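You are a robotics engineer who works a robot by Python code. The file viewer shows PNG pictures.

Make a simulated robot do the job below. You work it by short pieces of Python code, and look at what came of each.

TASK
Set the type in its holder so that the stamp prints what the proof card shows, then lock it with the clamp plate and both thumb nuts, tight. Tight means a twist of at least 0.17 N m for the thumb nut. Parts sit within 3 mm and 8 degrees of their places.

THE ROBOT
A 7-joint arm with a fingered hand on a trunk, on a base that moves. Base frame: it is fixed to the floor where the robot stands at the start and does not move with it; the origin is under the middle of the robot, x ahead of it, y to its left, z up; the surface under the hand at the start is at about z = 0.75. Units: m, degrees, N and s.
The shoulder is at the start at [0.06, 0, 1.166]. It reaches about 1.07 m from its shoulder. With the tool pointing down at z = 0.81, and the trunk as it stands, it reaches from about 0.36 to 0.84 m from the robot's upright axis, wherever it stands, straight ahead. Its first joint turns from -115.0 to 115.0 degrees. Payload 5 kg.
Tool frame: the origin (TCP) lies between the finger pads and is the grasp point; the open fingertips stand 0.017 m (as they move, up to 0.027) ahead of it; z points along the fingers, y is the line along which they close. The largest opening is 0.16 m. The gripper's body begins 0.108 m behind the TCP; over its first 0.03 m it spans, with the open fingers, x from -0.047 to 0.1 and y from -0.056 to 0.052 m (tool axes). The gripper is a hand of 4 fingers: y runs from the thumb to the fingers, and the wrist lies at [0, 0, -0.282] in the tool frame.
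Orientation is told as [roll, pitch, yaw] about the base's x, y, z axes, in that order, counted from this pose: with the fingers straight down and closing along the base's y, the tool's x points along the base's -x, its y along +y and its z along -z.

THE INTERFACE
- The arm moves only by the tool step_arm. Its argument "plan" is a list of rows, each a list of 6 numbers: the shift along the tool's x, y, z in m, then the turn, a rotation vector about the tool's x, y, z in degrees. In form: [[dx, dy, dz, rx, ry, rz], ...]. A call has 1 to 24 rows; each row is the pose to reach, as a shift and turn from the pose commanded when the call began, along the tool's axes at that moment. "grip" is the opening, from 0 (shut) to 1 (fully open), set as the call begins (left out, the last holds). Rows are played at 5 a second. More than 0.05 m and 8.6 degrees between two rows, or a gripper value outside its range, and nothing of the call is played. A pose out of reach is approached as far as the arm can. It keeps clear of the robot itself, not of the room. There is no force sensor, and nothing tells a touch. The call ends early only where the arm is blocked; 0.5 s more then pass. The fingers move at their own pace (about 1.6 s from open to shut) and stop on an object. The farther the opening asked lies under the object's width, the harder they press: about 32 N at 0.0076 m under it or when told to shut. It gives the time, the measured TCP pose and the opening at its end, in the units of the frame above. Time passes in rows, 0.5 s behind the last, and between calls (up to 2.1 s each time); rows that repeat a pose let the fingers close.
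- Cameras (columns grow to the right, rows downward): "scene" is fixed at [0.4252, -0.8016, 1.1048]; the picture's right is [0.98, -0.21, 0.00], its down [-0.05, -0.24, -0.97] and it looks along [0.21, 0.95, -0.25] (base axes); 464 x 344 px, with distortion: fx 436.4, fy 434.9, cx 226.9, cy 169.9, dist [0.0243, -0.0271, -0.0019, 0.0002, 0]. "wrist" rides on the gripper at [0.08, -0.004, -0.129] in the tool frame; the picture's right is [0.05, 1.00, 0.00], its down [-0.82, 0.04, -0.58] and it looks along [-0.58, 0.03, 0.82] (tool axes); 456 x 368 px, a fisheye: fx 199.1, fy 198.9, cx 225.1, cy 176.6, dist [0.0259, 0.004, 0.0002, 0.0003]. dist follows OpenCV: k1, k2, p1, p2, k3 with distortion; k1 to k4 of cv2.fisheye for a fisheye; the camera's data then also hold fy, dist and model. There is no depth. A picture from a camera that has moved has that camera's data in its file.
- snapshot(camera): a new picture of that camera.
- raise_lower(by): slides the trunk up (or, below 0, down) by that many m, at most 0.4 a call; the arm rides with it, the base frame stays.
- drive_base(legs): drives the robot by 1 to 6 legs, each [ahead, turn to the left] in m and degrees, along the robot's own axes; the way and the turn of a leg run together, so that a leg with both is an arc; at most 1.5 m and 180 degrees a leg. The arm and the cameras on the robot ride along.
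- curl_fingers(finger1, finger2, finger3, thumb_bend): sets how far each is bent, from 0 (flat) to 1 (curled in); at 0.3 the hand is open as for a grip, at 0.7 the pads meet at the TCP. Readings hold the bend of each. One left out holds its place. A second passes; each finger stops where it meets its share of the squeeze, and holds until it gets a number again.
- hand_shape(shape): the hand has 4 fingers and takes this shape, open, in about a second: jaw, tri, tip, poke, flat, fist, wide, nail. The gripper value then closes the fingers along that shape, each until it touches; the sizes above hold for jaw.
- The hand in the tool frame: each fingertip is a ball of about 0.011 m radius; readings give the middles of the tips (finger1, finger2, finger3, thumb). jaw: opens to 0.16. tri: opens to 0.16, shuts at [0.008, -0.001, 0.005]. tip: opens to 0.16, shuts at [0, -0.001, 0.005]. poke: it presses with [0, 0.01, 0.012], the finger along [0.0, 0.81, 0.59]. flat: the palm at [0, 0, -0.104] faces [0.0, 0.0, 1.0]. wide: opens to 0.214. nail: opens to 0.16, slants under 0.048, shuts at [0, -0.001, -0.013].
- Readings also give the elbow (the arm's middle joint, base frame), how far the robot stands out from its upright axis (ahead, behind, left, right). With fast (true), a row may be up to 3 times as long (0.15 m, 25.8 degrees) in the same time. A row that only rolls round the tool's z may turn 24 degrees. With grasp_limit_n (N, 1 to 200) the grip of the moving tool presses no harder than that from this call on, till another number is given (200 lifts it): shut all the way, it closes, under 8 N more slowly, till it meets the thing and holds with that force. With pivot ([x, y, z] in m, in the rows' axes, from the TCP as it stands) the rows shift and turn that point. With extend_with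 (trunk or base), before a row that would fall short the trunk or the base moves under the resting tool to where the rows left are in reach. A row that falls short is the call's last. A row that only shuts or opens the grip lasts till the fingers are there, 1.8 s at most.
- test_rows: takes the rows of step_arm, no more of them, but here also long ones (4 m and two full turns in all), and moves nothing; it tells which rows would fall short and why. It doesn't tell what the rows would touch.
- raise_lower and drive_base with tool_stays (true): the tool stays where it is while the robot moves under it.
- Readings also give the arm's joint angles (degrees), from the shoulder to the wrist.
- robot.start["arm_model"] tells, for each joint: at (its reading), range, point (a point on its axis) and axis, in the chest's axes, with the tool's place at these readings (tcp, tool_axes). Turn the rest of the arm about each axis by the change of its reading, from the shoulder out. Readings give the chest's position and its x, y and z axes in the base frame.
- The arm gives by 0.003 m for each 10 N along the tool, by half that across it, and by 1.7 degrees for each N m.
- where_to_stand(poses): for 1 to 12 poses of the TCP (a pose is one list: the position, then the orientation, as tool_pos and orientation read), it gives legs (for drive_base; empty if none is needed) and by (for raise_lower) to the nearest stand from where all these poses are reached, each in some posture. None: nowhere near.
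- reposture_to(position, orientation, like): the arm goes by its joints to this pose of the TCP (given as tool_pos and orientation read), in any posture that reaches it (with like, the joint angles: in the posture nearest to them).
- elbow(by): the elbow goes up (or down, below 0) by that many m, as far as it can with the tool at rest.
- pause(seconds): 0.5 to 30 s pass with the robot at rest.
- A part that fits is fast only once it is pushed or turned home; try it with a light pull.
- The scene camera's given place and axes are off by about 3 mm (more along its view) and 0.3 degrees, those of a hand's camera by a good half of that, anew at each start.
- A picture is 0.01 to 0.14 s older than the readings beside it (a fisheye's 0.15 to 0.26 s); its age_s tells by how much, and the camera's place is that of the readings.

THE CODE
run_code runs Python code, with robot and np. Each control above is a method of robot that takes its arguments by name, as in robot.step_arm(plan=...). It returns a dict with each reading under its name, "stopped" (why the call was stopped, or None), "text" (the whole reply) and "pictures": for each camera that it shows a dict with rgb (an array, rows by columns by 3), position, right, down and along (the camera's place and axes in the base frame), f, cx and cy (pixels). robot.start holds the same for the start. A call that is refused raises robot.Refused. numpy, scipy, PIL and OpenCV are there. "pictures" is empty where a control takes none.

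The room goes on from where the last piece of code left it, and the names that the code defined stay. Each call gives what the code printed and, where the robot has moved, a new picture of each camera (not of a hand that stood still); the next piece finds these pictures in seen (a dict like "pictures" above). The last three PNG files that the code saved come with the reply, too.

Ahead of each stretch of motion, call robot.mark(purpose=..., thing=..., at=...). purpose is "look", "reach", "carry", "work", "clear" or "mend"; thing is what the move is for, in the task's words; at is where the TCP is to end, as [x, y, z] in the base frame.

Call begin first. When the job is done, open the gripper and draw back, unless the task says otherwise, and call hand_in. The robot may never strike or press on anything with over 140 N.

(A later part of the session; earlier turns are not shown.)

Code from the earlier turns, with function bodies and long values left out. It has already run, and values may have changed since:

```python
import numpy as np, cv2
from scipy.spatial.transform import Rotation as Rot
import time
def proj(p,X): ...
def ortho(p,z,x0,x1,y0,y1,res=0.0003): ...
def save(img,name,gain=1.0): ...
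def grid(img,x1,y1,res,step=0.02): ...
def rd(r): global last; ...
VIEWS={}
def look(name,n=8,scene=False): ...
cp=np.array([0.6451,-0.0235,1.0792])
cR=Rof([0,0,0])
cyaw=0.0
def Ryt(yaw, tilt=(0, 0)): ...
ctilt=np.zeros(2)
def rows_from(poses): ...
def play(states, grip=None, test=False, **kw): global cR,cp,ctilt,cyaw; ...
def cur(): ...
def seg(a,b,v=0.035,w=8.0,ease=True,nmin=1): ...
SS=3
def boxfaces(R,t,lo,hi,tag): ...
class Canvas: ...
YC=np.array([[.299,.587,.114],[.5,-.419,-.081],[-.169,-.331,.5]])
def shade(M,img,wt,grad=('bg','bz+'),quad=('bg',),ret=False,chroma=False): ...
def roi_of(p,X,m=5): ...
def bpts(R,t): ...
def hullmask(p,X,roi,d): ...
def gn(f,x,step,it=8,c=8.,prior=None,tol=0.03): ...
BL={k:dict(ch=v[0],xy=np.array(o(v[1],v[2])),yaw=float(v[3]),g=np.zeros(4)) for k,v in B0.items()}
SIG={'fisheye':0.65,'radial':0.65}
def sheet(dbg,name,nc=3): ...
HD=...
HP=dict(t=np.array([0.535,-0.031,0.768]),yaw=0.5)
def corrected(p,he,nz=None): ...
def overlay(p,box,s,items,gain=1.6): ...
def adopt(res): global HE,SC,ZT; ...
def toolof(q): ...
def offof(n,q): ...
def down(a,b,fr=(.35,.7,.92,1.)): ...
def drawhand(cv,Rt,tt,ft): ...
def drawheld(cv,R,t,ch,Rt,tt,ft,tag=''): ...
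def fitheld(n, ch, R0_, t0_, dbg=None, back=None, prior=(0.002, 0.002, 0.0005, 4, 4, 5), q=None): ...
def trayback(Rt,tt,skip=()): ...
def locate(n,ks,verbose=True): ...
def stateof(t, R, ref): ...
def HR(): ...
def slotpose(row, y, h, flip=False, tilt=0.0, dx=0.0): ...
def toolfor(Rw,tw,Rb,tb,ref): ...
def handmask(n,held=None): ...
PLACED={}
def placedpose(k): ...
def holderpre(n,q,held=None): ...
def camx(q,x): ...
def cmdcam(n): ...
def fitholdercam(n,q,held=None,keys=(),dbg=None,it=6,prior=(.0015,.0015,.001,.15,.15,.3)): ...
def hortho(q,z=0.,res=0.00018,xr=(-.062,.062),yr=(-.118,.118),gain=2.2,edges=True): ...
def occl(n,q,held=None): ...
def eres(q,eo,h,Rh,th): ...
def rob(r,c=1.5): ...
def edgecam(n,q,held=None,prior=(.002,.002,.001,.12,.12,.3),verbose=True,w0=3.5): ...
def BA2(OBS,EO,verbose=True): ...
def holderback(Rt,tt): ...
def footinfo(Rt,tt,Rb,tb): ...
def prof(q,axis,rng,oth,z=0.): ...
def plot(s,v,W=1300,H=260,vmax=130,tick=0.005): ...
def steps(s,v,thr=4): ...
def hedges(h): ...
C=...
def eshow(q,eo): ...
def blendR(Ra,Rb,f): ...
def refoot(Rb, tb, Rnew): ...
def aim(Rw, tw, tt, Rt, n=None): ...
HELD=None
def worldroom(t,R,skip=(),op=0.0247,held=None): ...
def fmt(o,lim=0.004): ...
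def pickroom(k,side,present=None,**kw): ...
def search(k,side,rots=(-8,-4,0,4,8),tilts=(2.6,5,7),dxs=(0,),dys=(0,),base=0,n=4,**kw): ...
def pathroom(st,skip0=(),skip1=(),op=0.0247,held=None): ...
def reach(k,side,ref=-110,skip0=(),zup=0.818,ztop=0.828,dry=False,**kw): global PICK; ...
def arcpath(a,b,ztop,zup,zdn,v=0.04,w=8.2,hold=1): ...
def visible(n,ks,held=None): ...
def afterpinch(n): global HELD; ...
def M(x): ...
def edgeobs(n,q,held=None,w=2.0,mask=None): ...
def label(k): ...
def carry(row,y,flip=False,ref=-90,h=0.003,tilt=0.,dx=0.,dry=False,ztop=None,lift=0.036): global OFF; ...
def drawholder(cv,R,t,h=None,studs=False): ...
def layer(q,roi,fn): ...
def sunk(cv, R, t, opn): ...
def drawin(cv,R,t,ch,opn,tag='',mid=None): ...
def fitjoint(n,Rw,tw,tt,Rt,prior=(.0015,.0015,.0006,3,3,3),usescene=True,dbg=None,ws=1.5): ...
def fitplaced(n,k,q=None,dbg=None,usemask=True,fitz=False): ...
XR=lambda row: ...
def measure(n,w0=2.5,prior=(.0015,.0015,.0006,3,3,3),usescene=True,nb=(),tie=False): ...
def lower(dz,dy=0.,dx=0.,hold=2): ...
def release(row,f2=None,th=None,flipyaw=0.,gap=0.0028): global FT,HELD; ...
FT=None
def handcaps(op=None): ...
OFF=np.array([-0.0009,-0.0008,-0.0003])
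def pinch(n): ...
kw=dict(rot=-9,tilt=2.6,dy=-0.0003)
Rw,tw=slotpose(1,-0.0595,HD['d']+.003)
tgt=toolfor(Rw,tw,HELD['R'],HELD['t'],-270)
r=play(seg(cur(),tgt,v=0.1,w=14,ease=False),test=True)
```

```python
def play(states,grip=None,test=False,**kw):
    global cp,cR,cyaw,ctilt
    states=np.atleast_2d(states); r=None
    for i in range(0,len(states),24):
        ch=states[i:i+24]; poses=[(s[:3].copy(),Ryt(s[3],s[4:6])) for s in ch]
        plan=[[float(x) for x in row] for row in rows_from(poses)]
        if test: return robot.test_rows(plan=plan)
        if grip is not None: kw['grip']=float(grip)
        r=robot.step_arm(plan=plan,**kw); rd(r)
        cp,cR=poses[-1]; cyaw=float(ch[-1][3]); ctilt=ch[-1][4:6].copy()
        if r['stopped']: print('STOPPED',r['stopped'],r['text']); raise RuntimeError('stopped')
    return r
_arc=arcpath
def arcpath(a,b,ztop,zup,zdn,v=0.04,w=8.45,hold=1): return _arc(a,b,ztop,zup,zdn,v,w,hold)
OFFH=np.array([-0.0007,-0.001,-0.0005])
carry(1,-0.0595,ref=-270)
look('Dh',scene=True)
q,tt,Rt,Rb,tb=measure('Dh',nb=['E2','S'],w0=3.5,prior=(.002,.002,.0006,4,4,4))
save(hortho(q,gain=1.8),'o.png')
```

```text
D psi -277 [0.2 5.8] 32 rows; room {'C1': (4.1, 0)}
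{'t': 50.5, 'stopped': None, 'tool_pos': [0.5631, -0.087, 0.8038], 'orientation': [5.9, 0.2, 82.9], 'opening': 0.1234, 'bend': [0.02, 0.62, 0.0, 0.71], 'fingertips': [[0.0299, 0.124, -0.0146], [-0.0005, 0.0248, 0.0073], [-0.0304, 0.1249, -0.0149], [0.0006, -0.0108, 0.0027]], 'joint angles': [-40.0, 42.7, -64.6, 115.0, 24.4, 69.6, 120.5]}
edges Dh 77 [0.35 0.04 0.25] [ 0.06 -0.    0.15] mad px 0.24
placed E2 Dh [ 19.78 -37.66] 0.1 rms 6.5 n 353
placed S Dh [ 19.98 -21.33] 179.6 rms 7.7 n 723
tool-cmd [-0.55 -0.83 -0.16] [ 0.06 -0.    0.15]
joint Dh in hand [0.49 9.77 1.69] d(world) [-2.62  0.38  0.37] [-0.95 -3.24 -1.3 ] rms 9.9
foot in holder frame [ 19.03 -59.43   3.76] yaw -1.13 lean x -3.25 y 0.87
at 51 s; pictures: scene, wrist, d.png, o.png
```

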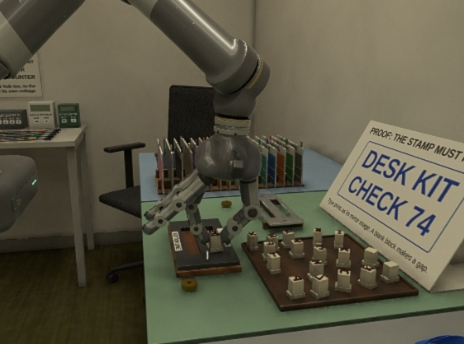

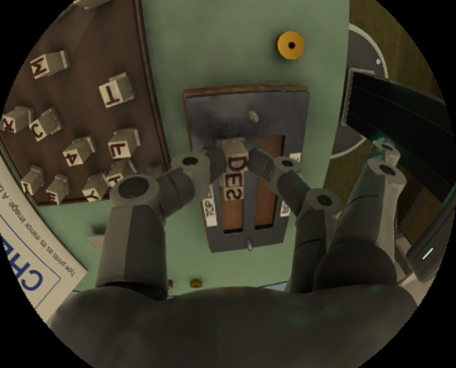

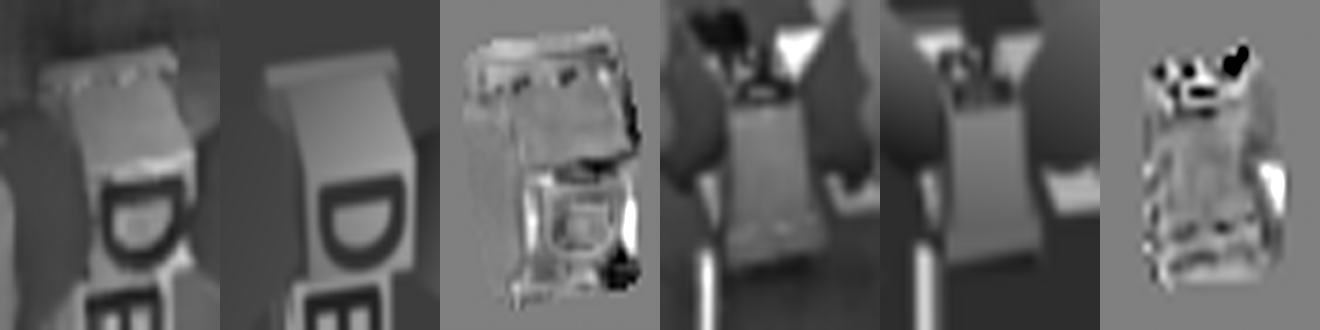

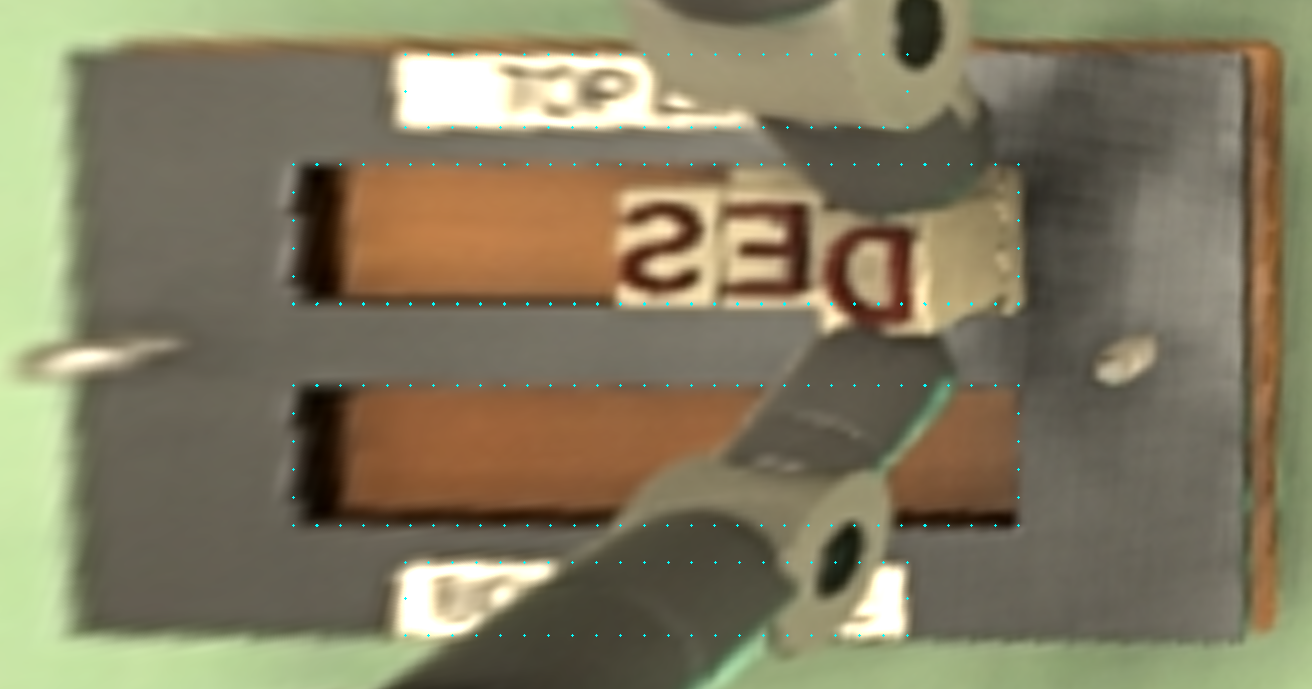

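```python
HELD['R'],HELD['t']=Rb,tb
q,tt,Rt,Rb,tb=measure('Dh',prior=(.002,.002,.0006,4,4,4)); HELD['R'],HELD['t']=Rb,tb
def tomouth(n,row,y,flip=False,h=0.0014,nb=(),tilt=0.,dx=0.,tie=False):
    global OFF,q,tt,Rt,Rb,tb
    HELD['R'],HELD['t']=Rb,tb
    tgt=aim(*slotpose(row,y,HD['d']+h,flip=flip,tilt=tilt,dx=dx),tt,Rt); print('move',np.round((tgt-cur())[:3]*1e3,2),np.round((tgt-cur())[3:],2))
    OFF=np.r_[(tt-cp)[:2],((tt-cp)[2]+OFFH[2])/2]
    play(np.array([(cur()+tgt)/2,tgt,tgt,tgt,tgt])); look(n,scene=True)
    q,tt,Rt,Rb,tb=measure(n,nb=nb,tie=tie); HELD['R'],HELD['t']=Rb,tb
tomouth('Dm',1,-0.0556,nb=['E2','S'])
```

```text
edges Dh 77 [0.35 0.04 0.26] [ 0.06 -0.    0.15] mad px 0.24
tool-cmd [-0.55 -0.84 -0.15] [ 0.06 -0.    0.15]
joint Dh in hand [0.52 9.73 1.6 ] d(world) [ 0.04 -0.03  0.09] [ 1.4  -0.71 -1.14] rms 10.0
foot in holder frame [ 19.41 -58.82   3.87] yaw -2.36 lean x -3.93 y -0.46
move [ 2.53  3.81 -3.08] [ 2.31 -0.8   3.92]
edges Dm 88 [-0.27 -0.61  0.24] [0.05 0.01 0.09] mad px 0.20
placed E2 Dm [ 19.83 -37.67] 0.2 rms 7.2 n 330
placed S Dm [ 19.97 -21.34] 180.0 rms 7.2 n 730
tool-cmd [-0.97 -1.37 -0.02] [0.05 0.01 0.09]
joint Dm in hand [0.28 9.88 1.32] d(world) [-0.08  0.25  0.3 ] [-3.59 -0.2  -0.48] rms 9.2
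foot in holder frame [ 19.55 -57.64   1.89] yaw -0.52 lean x -0.23 y 3.61
at 52 s; pictures: scene, wrist, d.png
```

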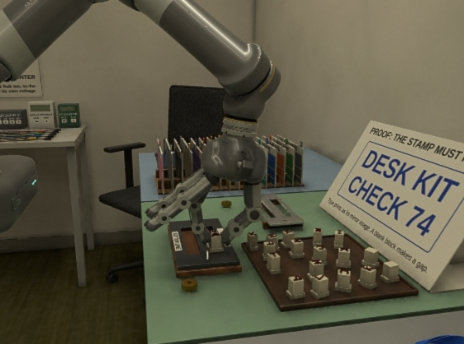

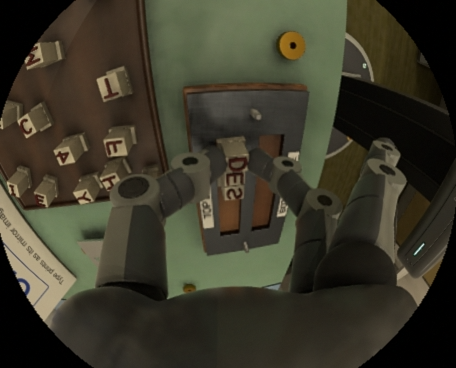

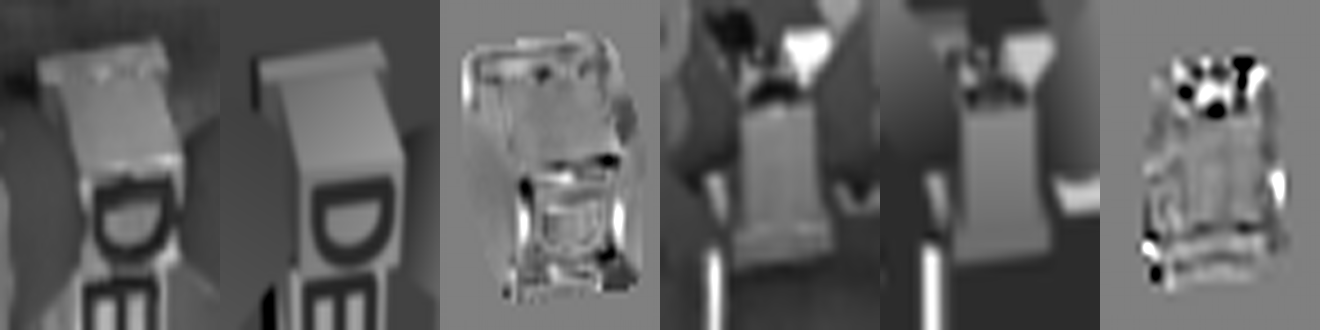

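```python
def handspheres(Rt,tt,ft):
    out=[]
    for i,r,L,sg in((1,.010,.0264,1),(3,.012,.0244,-1)):
        c=np.array(ft[i]); al=46+(0.0226-c[1])*850 if i==1 else 28+(0.0241+c[1])*800; d=np.array([0,sg*np.sin(np.radians(al)),-np.cos(np.radians(al))])
        out.append((i,r,[Rt@(c+d*s)+tt for s in np.linspace(0,L,8)]))
    return out
def drawhand(cv,Rt,tt,ft):
    for i,r,cs in handspheres(Rt,tt,ft): cv.paint([(np.max([cv.ball(c,r) for c in cs],0),'fing%d'%i)])
def handfront(q,roi,Rt,tt,ft,R,t):
    cv=Canvas(q,roi); D=cv.Df@cv.R.T; o=(cv.t-t)@R; d=D@R; lo=np.array([-.0092,-.008,-.028]); hi=np.array([.0092,.008,0])
    a,b=(lo-o)/d,(hi-o)/d; tn=np.minimum(a,b).max(1); tf=np.maximum(a,b).min(1); hit=tn<tf+.0008; out=[]
    for i,r,cs in handspheres(Rt,tt,ft):
        dep=np.full(len(D),9.)
        for c in cs:
            v=c-cv.t; pr=D@v; h2=r*r-(v@v-pr*pr); dep=np.minimum(dep,np.where(h2>0,pr-np.sqrt(np.maximum(h2,0)),9))
        out.append(((hit&(dep<tn)).astype(np.float32),'fing%d'%i))
    return out
def fitjoint(n,Rw,tw,tt,Rt,prior=(.0015,.0015,.0006,3,3,3),usescene=True,dbg=None,ws=1.3,starts=(0,),verbose=True):
    ch=BL[HELD['k']]['ch']; ft=VIEWS[n]['read']['fingertips']; pre=[]
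    for q,wgt in [(VIEWS[n]['q'],1.)]+([(corrected(VIEWS[n+'s'],SC),ws)] if usescene else []):
        X=bpts(Rw,tw); roi=roi_of(q,X,8); img=q['rgb'][roi[1]:roi[3],roi[0]:roi[2]]; wt=hullmask(q,X,roi,4 if wgt==1 else 2)*wgt
        if wgt!=1: wt=wt*(1-.7*hullmask(q,X[::2]+[0,0,.002],roi,2))
        base=Canvas(q,roi); drawholder(base,HR(),HP['t'],studs=True); opn=base.open; d0=np.linalg.norm((tw-q['position'])[:2]); front=Canvas(q,roi)
        L=[j for j in PLACED if (hullmask(q,bpts(*placedpose(j)),roi,1)*wt).any()]; L.sort(key=lambda j:-np.linalg.norm(placedpose(j)[1]-q['position']))
        for j in L: drawin(base if np.linalg.norm((placedpose(j)[1]-q['position'])[:2])>d0 else front,*placedpose(j),BL[j]['ch'],opn,tag=j)
        fr=[(c,l) for l,c in front.L.items() if l!='bg' and c.max()>0]
        wt=wt*(1-.7*cv2.erode((1-front.L['bg']).reshape(front.sh),np.ones((9,9)))[SS//2::SS,SS//2::SS])
        hand=layer(q,roi,lambda cv:drawhand(cv,Rt,tt,ft)); hf=handfront(q,roi,Rt,tt,ft,Rw,tw)
        pre.append((q,roi,img,wt,{l:v for l,v in base.L.items() if l=='bg' or v.max()>0},opn,fr,hand,hf))
    def pose(x): return Rot.from_rotvec(x[3:],degrees=True).as_matrix()@Rw,tw+x[:3]
    def M(x,a):
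        q,roi,img,wt,bl,opn,fr,hand,hf=a; cv=Canvas(q,roi); cv.L={l:v.copy() for l,v in bl.items()}; drawin(cv,*pose(x),ch,opn,mid=hand); cv.paint(hf); cv.paint(fr); return cv.maps(SIG[q['model']])
    gr=('bg','bz+','fing1','fing3','bx+','bx-','by+','by-','slz-0','slz-1','frz+')
    def f(x): return np.concatenate([shade(M(x,a),a[2],a[3],grad=gr,chroma=True).reshape(-1,3)[a[3].ravel()>0].ravel() for a in pre])
    pr=20/np.array(prior); sols=[]
    for s in starts:
        x0=np.r_[0,0,0,s,0,0.]
        x,r,sd=gn(lambda x:np.r_[f(x),np.repeat(x*pr/6,36)],x0,[1.5e-4]*3+[.5]*3,it=12,c=6)
        sols.append(((36*np.log1p((r/6)**2)).sum(),x,r))
    if len(sols)>1 and verbose: print('starts',[(int(c),np.round(x[3:],1).tolist()) for c,x,r in sols])
    c,x,r=min(sols,key=lambda s:s[0])
    if dbg is not None:
        for a in pre:
            m,rs=shade(M(x,a),a[2],a[3],ret=True,grad=gr); dbg.append(np.hstack([cv2.resize(z.astype(np.float32),(220,330),interpolation=cv2.INTER_CUBIC) for z in(a[2]@YC[0]*1.5,m*1.5,128+rs*4)]))
    R,t=pose(x); Rb,tb=Rt.T@R,Rt.T@(t-tt)
    if verbose: print('joint',n,'in hand',np.round(tb*1e3,2),'d(world)',np.round(x[:3]*1e3,2),np.round(x[3:],2),'rms %.1f'%np.sqrt((r**2).mean()))
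    return Rb,tb
def wire(n,R,t,name='w.png'):
    ims=[]
    for q,s in((VIEWS[n]['q'],11),(corrected(VIEWS[n+'s'],SC),20)):
        c=proj(q,t-R[:,2]*.016).astype(int); hw=int(330/s); box=(c[0]-hw,c[1]-hw,c[0]+hw,c[1]+hw); P=[]
        for lo,hi in(((-.012,-.008,-.028),(.012,.008,-.022)),((-.009,-.0078,-.022),(.009,.0078,0))):
            for V,l in boxfaces(R,t,lo,hi,''):
                if np.cross(V[1]-V[0],V[2]-V[1])@(V[0]-q['position'])<0: P+=[V[i]+(V[(i+1)%4]-V[i])*u for i in range(4) for u in np.linspace(0,1,6)]
        Hs=[HP['t']+HR()@(a+(b-a)*u) for a,b,tg in hedges(HD) if tg[0]=='sl' for u in np.linspace(0,1,int(np.linalg.norm(b-a)/.003))]
        ims.append(overlay(q,box,s,[(np.array(P),(255,0,0)),(np.array(Hs),(0,255,255))],2.0)[:640,:640])
    save(np.hstack(ims),name)
def measure(n,w0=2.5,prior=(.0015,.0015,.0006,3,3,3),usescene=True,nb=(),tie=False,starts=(-2.5,2.5)):
    held=(HELD['R'],HELD['t'])
    q,eo=edgecam(n,cmdcam(n),held,prior=(.0015,.0015,.0006,.1,.1,.25),w0=w0); VIEWS[n]['eo']=eo; VIEWS[n]['q']=q; dy=[]
    for k in nb:
        x=fitplaced(n,k)
        if x is not None: dy.append(PLACED[k]['y']-x[1])
    if tie and dy: q=camx(q,np.r_[HR()@[0,np.mean(dy),0],0,0,0]); VIEWS[n]['q']=q; print('tied by %.2f'%(np.mean(dy)*1e3))
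    tt,Rt=toolof(q); print('tool-cmd',np.round((tt-VIEWS[n]['cmd'][0])*1e3,2),np.round(Rot.from_matrix(Rt@VIEWS[n]['cmd'][1].T).as_rotvec(degrees=True),2))
    dbg=[]; Rb,tb=fitjoint(n,Rt@held[0],Rt@held[1]+tt,tt,Rt,prior,usescene,dbg,starts=starts); footinfo(Rt,tt,Rb,tb); save(np.hstack(dbg),'d.png'); wire(n,Rt@Rb,Rt@tb+tt)
    return q,tt,Rt,Rb,tb
t0=time.time()
q,tt,Rt,Rb,tb=measure('Dm',starts=(-3,0,3)); print(time.time()-t0)
```

```text
edges Dm 88 [-0.27 -0.61  0.24] [0.05 0.01 0.09] mad px 0.20
tool-cmd [-0.97 -1.37 -0.02] [0.05 0.01 0.09]
starts [(40809, [-0.5, 0.1, 0.3]), (40817, [-0.4, 0.1, 0.2]), (40827, [-0.4, 0.1, 0.2])]
joint Dm in hand [0.11 9.88 1.56] d(world) [-0.03  0.17 -0.24] [-0.53  0.1   0.25] rms 4.2
foot in holder frame [ 19.48 -57.74   1.67] yaw -0.26 lean x -0.16 y 4.14
13.309149742126465
at 52 s; pictures: d.png, w.png
```

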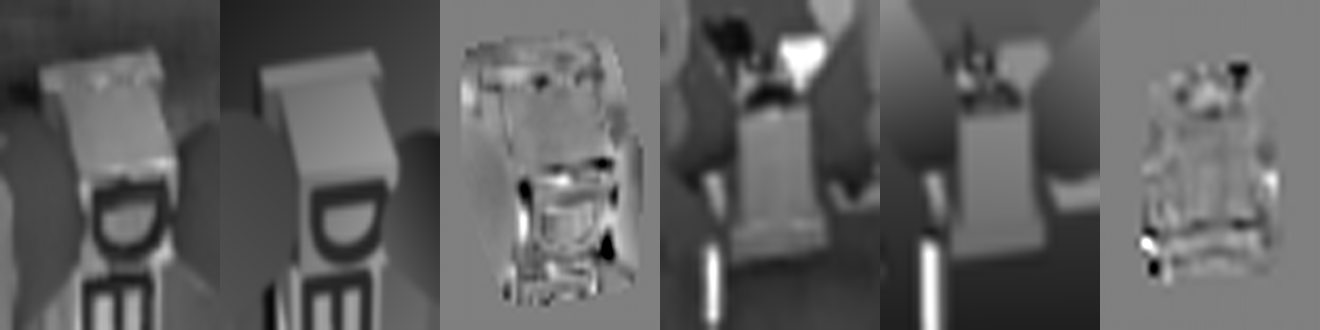

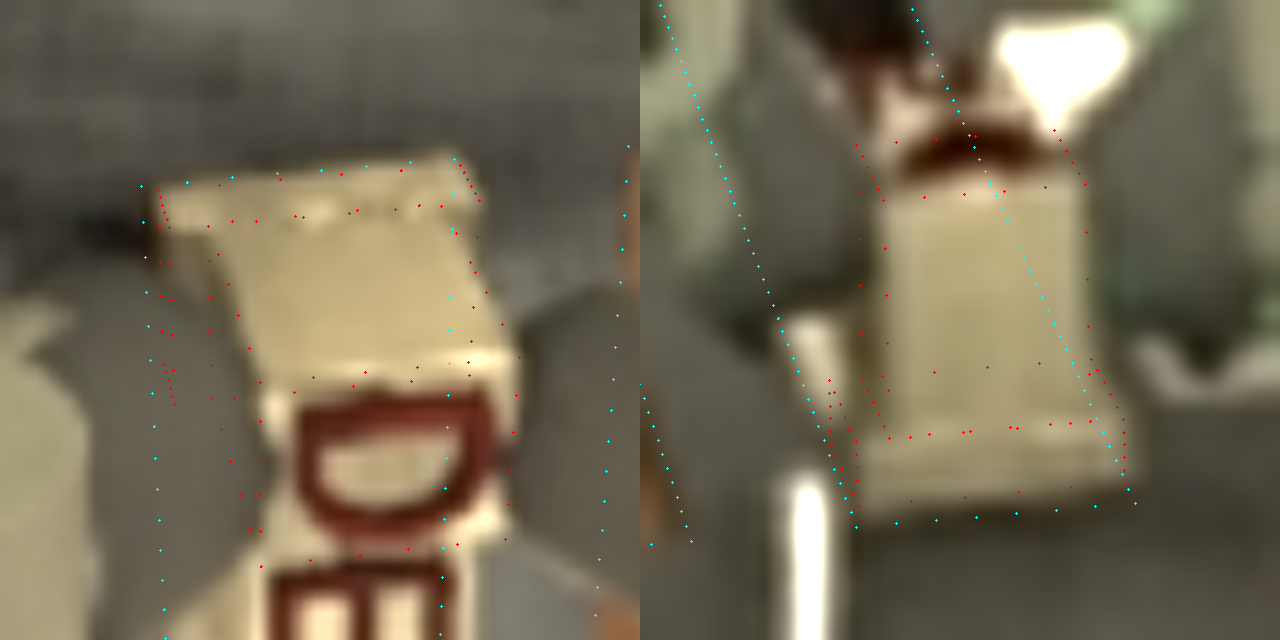

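```python
keep=(q,tt,Rt,Rb,tb)
HELD['R'],HELD['t']=Rb,tb
_=measure('Dh',starts=(-3,0,3))
save(np.hstack([cv2.resize(VIEWS[n]['rgb'][125:185,205:260].astype(np.float32),None,fx=8,fy=8,interpolation=cv2.INTER_CUBIC) for n in('Dp','Dh','Dm')]),'o.png',2)
q,tt,Rt,Rb,tb=keep
```

```text
edges Dh 77 [ 0.24 -0.15  0.18] [ 0.06 -0.    0.16] mad px 0.23
tool-cmd [-0.53 -0.88 -0.06] [ 0.06 -0.    0.16]
starts [(41818, [2.4, -0.3, 1.2]), (41812, [2.4, -0.3, 1.3]), (42042, [3.8, -0.2, 0.1])]
joint Dh in hand [0.44 9.76 1.73] d(world) [ 0.06 -0.34 -0.18] [ 2.35 -0.32  1.25] rms 4.1
foot in holder frame [ 19.56 -59.6    3.85] yaw -1.49 lean x -4.26 y 1.23
at 52 s; pictures: d.png, w.png, o.png
```

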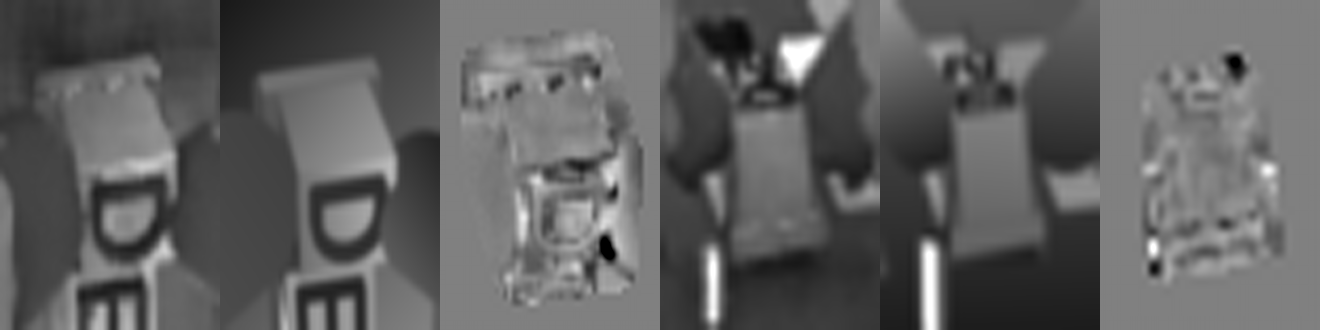

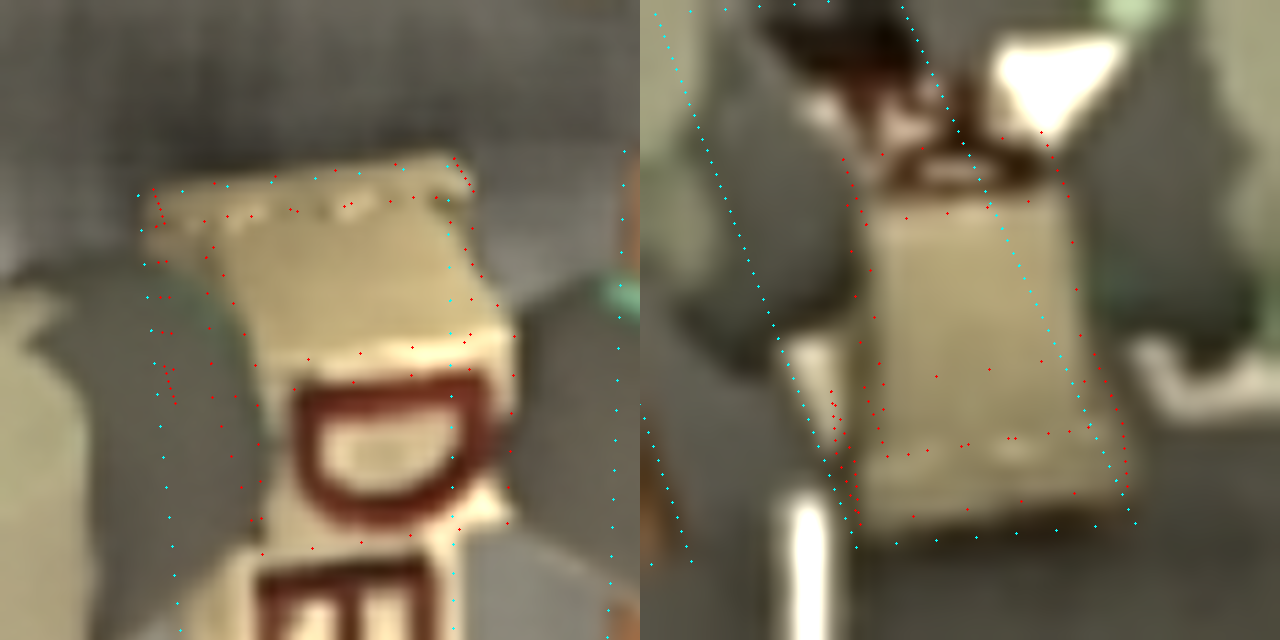

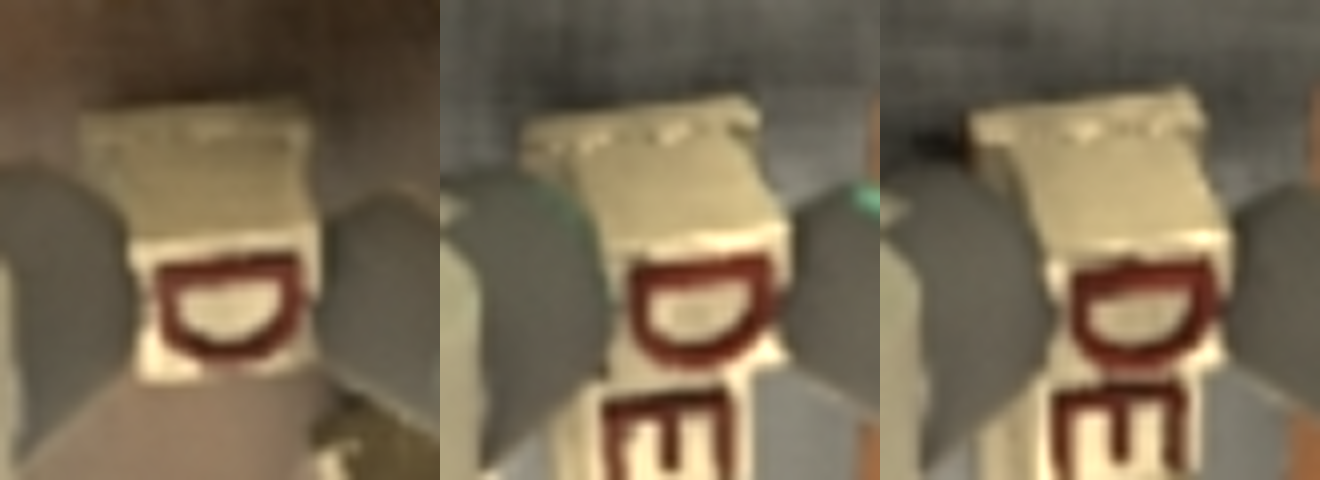

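```python
tomouth('Dm2',1,-0.0556,h=0.0009)
```

```text
move [ 0.52  0.16 -0.76] [0.63 4.06 0.12]
edges Dm2 92 [ 0.47 -0.13  0.18] [ 0.04 -0.   -0.  ] mad px 0.15
tool-cmd [-0.49 -1.41 -0.02] [ 0.04 -0.   -0.  ]
starts [(43248, [1.1, -0.7, 0.5]), (43249, [1.1, -0.7, 0.5])]
joint Dm2 in hand [ 0.36 10.03  1.83] d(world) [-0.21 -0.22 -0.25] [ 1.12 -0.71  0.47] rms 4.4
foot in holder frame [ 20.53 -55.29   0.66] yaw 0.37 lean x -0.70 y -1.12
at 53 s; pictures: scene, wrist, d.png, w.png
```

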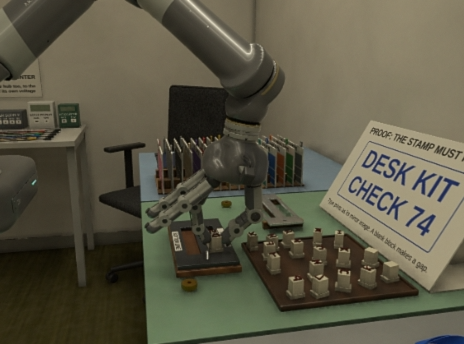

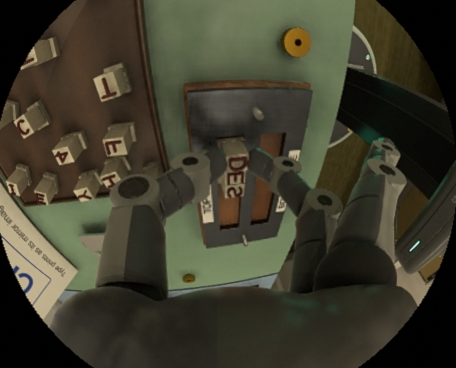

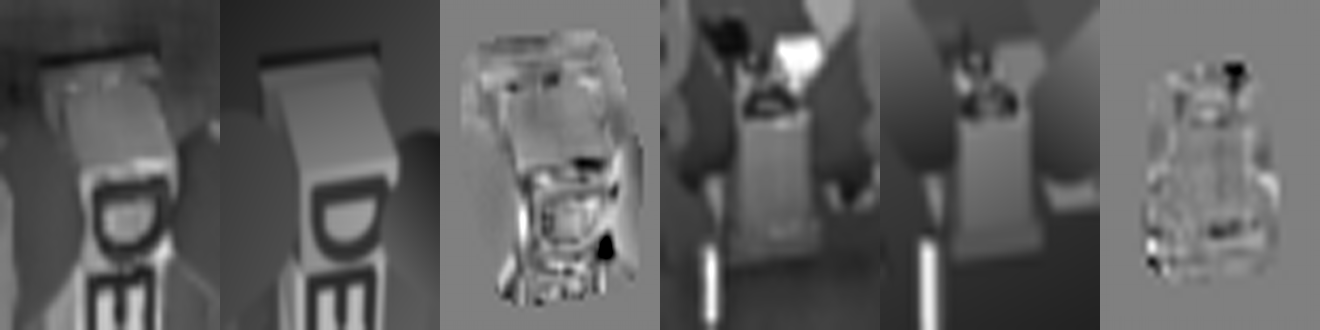

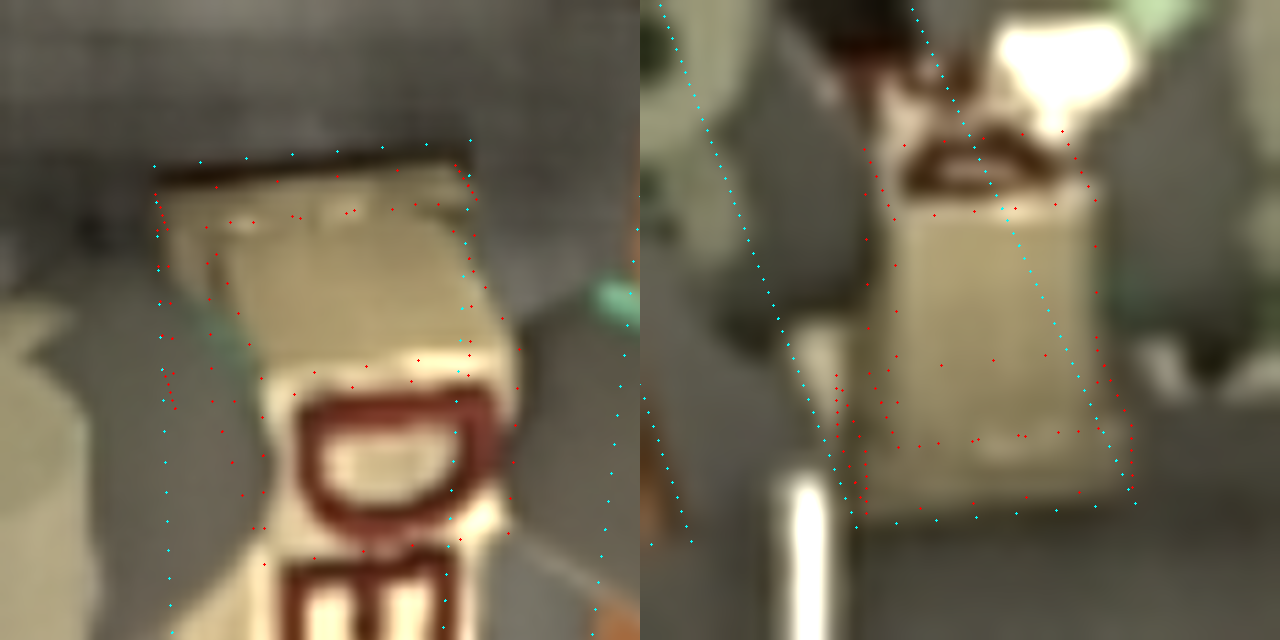

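```python
lower(-0.0059,dy=-0.0014,dx=-0.00055,hold=3); print(last['fingertips'][1],last['fingertips'][3])
look('Di',scene=True)
q,tt,Rt,Rb,tb=measure('Di',starts=(0,))
```

```text
[-0.0005, 0.0248, 0.0073] [0.0006, -0.0108, 0.0027]
edges Di 93 [0.25 0.4  0.05] [ 0.04  0.   -0.03] mad px 0.18
tool-cmd [-0.67 -0.88 -0.15] [ 0.04  0.   -0.03]
joint Di in hand [ 0.23 10.    1.91] d(world) [ 0.02  0.13 -0.07] [ 1.91 -0.39 -0.62] rms 4.9
foot in holder frame [ 20.   -55.1   -5.41] yaw -0.31 lean x -1.08 y -3.02
at 54 s; pictures: scene, wrist, d.png, w.png
```

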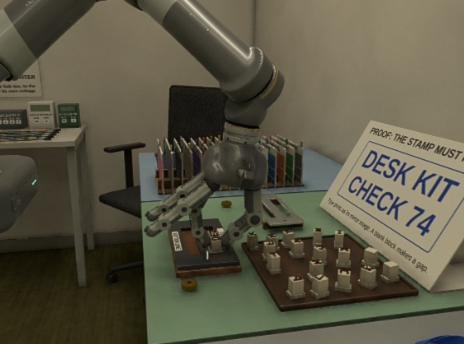

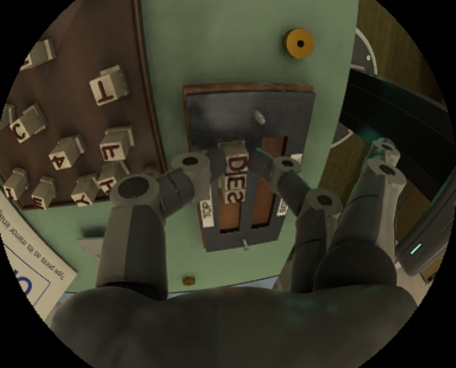

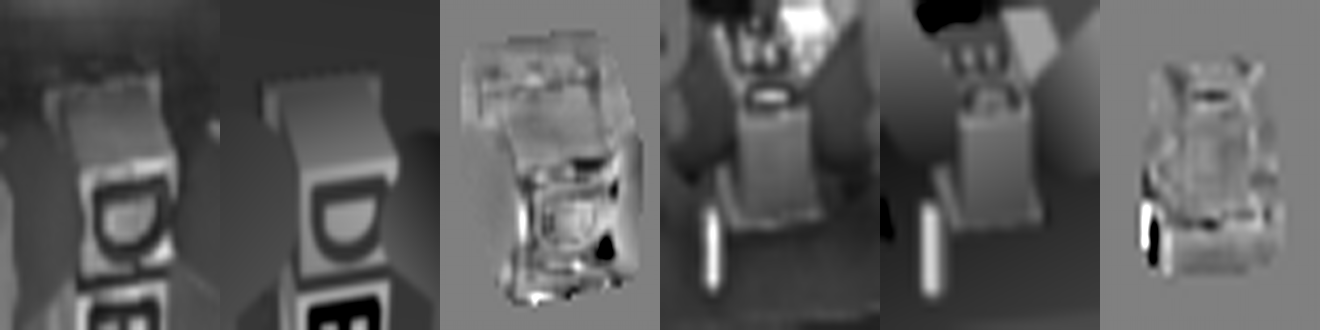

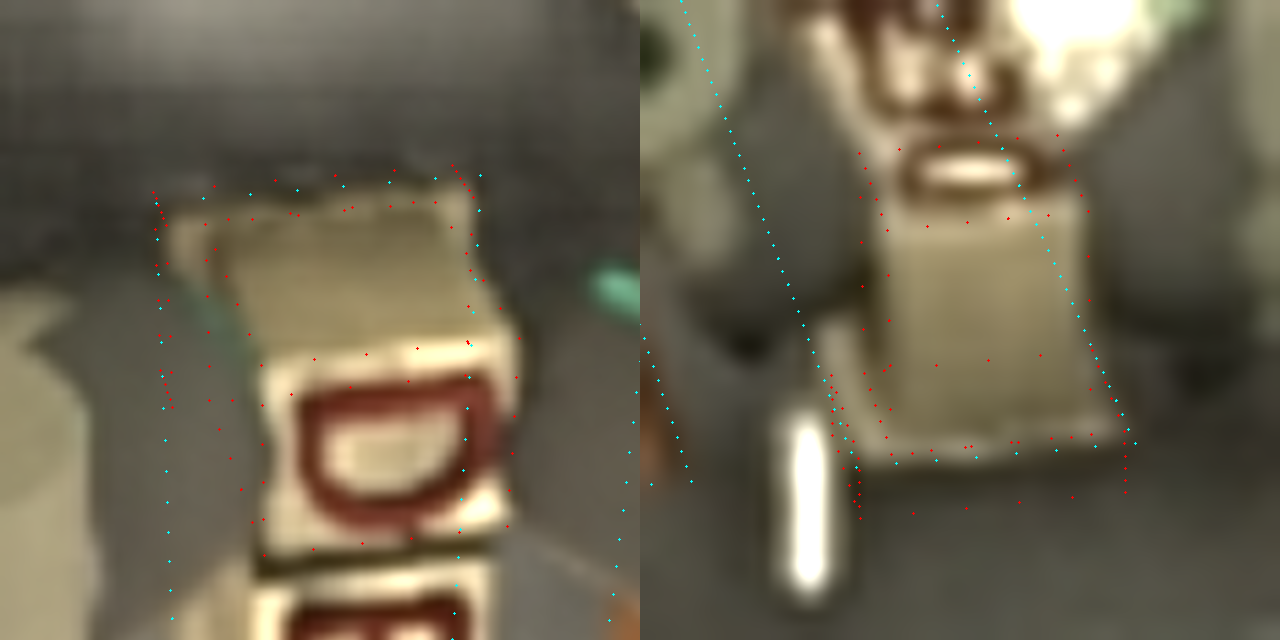

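```python
PLACED['D']=dict(x=0.020,y=-0.0555,yaw=0.)
release(1,f2=0.595,th=0.65)
look('Dr',scene=True)
q,eo=edgecam('Dr',cmdcam('Dr'),None,prior=(.0015,.0015,.0006,.1,.1,.25)); VIEWS['Dr']['q']=q; dbg=[]
for k in('D','E2','S'): fitplaced('Dr',k,dbg=dbg,usemask=k!='D')
save(np.hstack([grid(ortho(C[n],0.753,0.42,0.98,-0.62,-0.22,0.0006)*1.4,0.98,-0.22,0.0006,0.04) for n in('W2','W1')]),'o.png')
sheet(dbg,'d.png')
```

```text
curl 0.595 0.65 [0.02, 0.59, 0.0, 0.65] [0.0004, 0.032, 0.0054] [0.0007, -0.0217, 0.0043]
edges Dr 102 [-0.27  0.27  0.08] [ 0.05  0.01 -0.12] mad px 0.20
placed D Dr [ 19.74 -56.31] -1.1 rms 10.2 n 1360
placed E2 Dr [ 19.98 -37.96] -0.1 rms 14.3 n 1215
placed S Dr [ 20.17 -21.69] 179.4 rms 11.8 n 1157
at 56 s; pictures: scene, wrist, o.png, d.png
```

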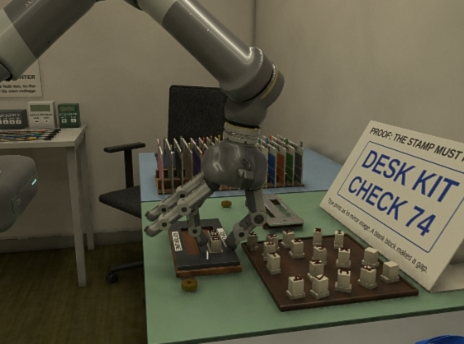

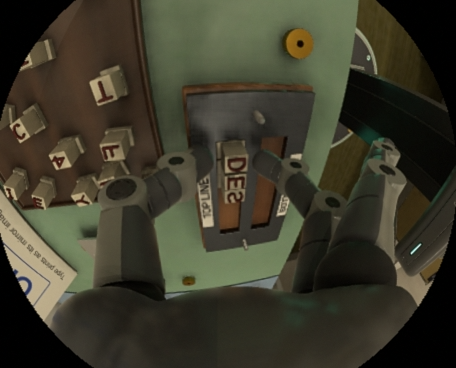

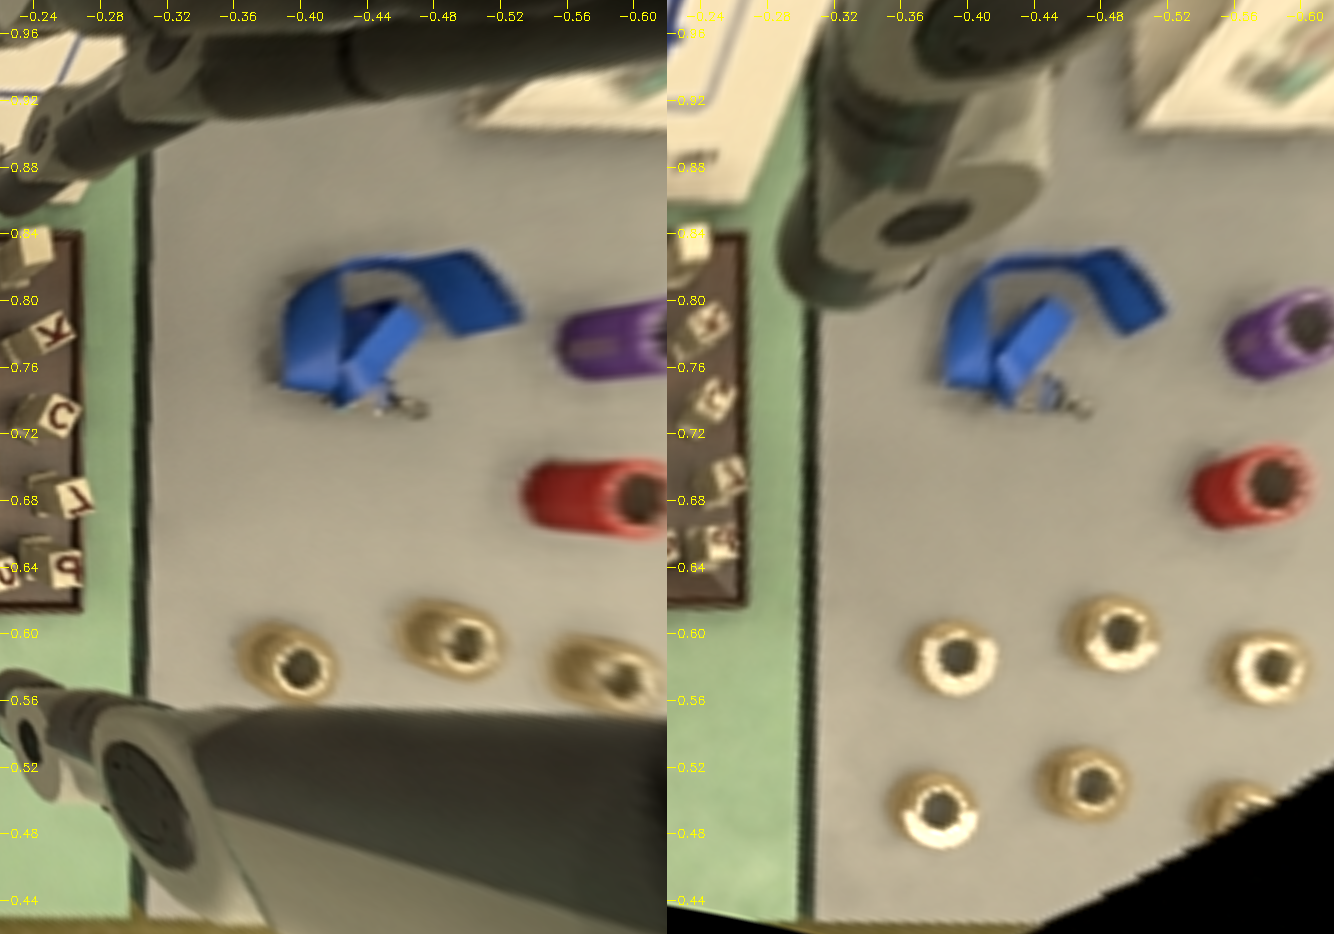

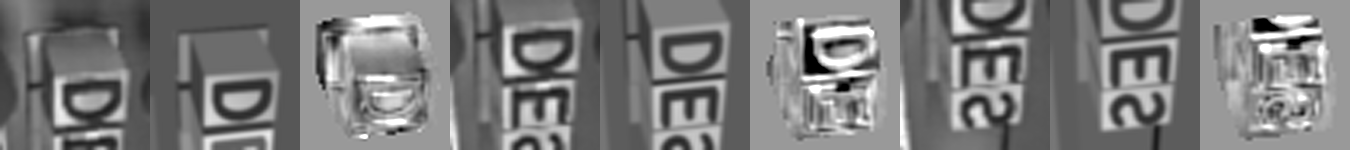

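```python
PLACED['D'].update(x=0.0198,y=-0.0563,yaw=-0.6); PLACED['E2'].update(y=-0.0378)
def dyfor(cy):
    ft=np.array(last['fingertips']); return (ft[1,1]-.010+ft[3,1]+.012)/2-cy
OFF=np.array([-0.0009,-0.0009,-0.0003])
kw=dict(rot=0,tilt=4.,dy=dyfor(0.0015),d=0.0042); print(kw,pickroom('K3',1,**kw))
st=reach('K3',1,ref=-150,skip0=('D',),**kw)
pinch('K3p')
```

```text
{'rot': 0, 'tilt': 4.0, 'dy': np.float64(0.00465), 'd': 0.0042} {}
K3 psi -152 23 rows; room {}
{'t': 60.7, 'stopped': None, 'tool_pos': [0.7723, -0.2286, 0.7833], 'orientation': [4.0, 0.2, -151.8], 'opening': 0.1362, 'bend': [0.02, 0.59, 0.0, 0.65], 'fingertips': [[0.0299, 0.124, -0.0146], [0.0004, 0.032, 0.0054], [-0.0304, 0.1249, -0.0149], [0.0, -0.0226, 0.0046]], 'joint angles': [3.6, 52.1, -25.1, 71.9, 1.9, 67.3, 13.3]}
[0.02, 0.61, 0.0, 0.71] [0.0002, 0.0274, 0.0072] [0.0007, -0.0086, 0.0023]
['_1', '_2', 'K2', 'I', 'C1', 'E1', '4']
K3p tool-cmd [ 0.   -0.88 -0.63] [-0.   -0.06 -0.03] px [0.09 0.02 0.05 0.18 0.12 0.13 0.11]
stood at [-0.8   1.51 -1.27]
held K3p t [-0.72  9.82 -1.27] d [0.09 1.84 0.01] [2.92 0.82 0.27] rms 5.1
world lean [ 0.64 -2.97] yaw change -0.19 foot shift [ 3.69 -5.81  0.62]
at 62 s; pictures: scene, wrist, d.png
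```

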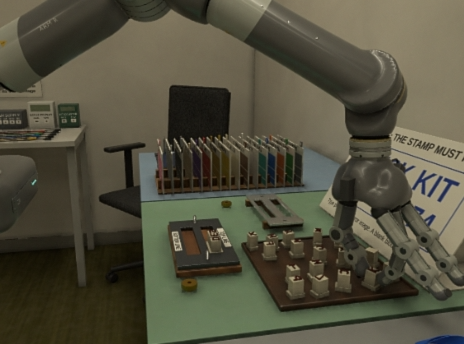

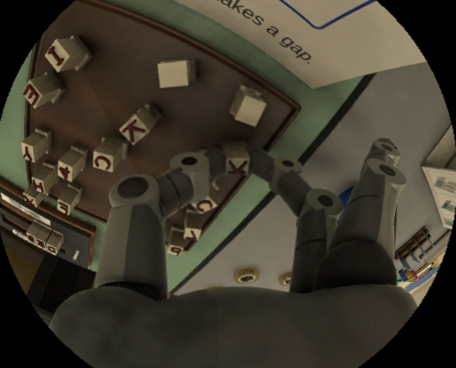

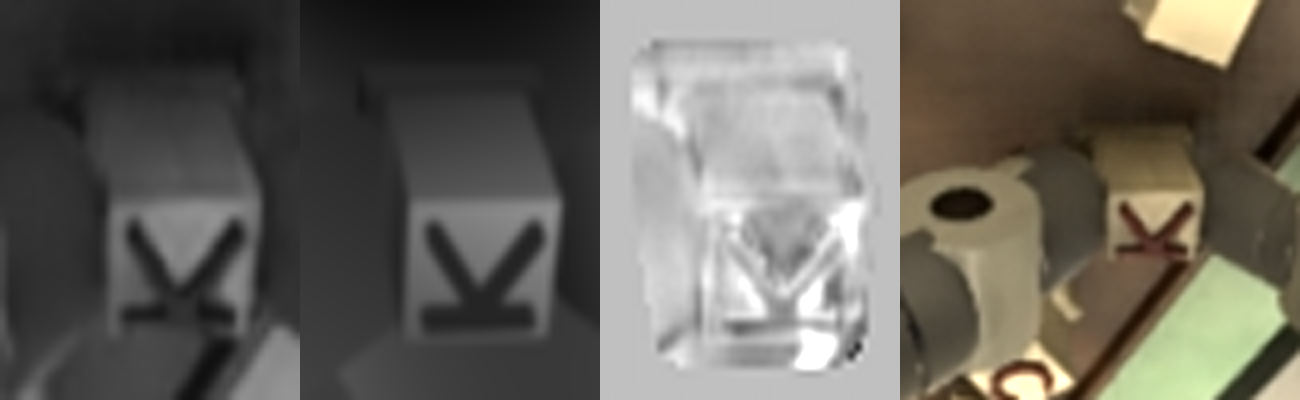

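```python
OFFH=np.array([-0.0007,-0.001,-0.0004])
carry(1,-0.0015,ref=-90,h=0.0028)
look('K3h',scene=True)
q,tt,Rt,Rb,tb=measure('K3h',nb=['S','E2'],w0=3.5,prior=(.002,.002,.0006,4,4,4))
```

```text
K3 psi -91 [-0.9 -6.9] 20 rows; room {'foot-hS': (4.3, 14), 'hS': (3.9, 16)}
{'t': 66.0, 'stopped': None, 'tool_pos': [0.5463, -0.0288, 0.8003], 'orientation': [6.7, -0.6, -90.9], 'opening': 0.1216, 'bend': [0.02, 0.61, 0.0, 0.71], 'fingertips': [[0.0299, 0.124, -0.0146], [0.0001, 0.0275, 0.0083], [-0.0304, 0.1249, -0.0149], [-0.0005, -0.0078, 0.0027]], 'joint angles': [-7.2, 15.1, -11.8, 130.2, -2.7, 32.9, -16.4]}
edges K3h 82 [-0.12 -0.87 -0.64] [-0.   -0.01 -0.11] mad px 0.21
placed S K3h [ 20.01 -21.63] 180.0 rms 5.2 n 287
placed E2 K3h [ 19.88 -37.89] -0.6 rms 6.6 n 639
tool-cmd [-0.97 -1.91 -1.03] [-0.   -0.01 -0.11]
starts [(31026, [0.4, 3.7, -0.2]), (31026, [0.4, 3.7, -0.2])]
joint K3h in hand [-0.39 12.22 -1.13] d(world) [2.41 0.29 0.15] [ 0.37  3.69 -0.16] rms 3.3
foot in holder frame [20.27 -1.95  2.38] yaw -0.26 lean x 3.68 y -0.32
at 66 s; pictures: scene, wrist, d.png, w.png
```

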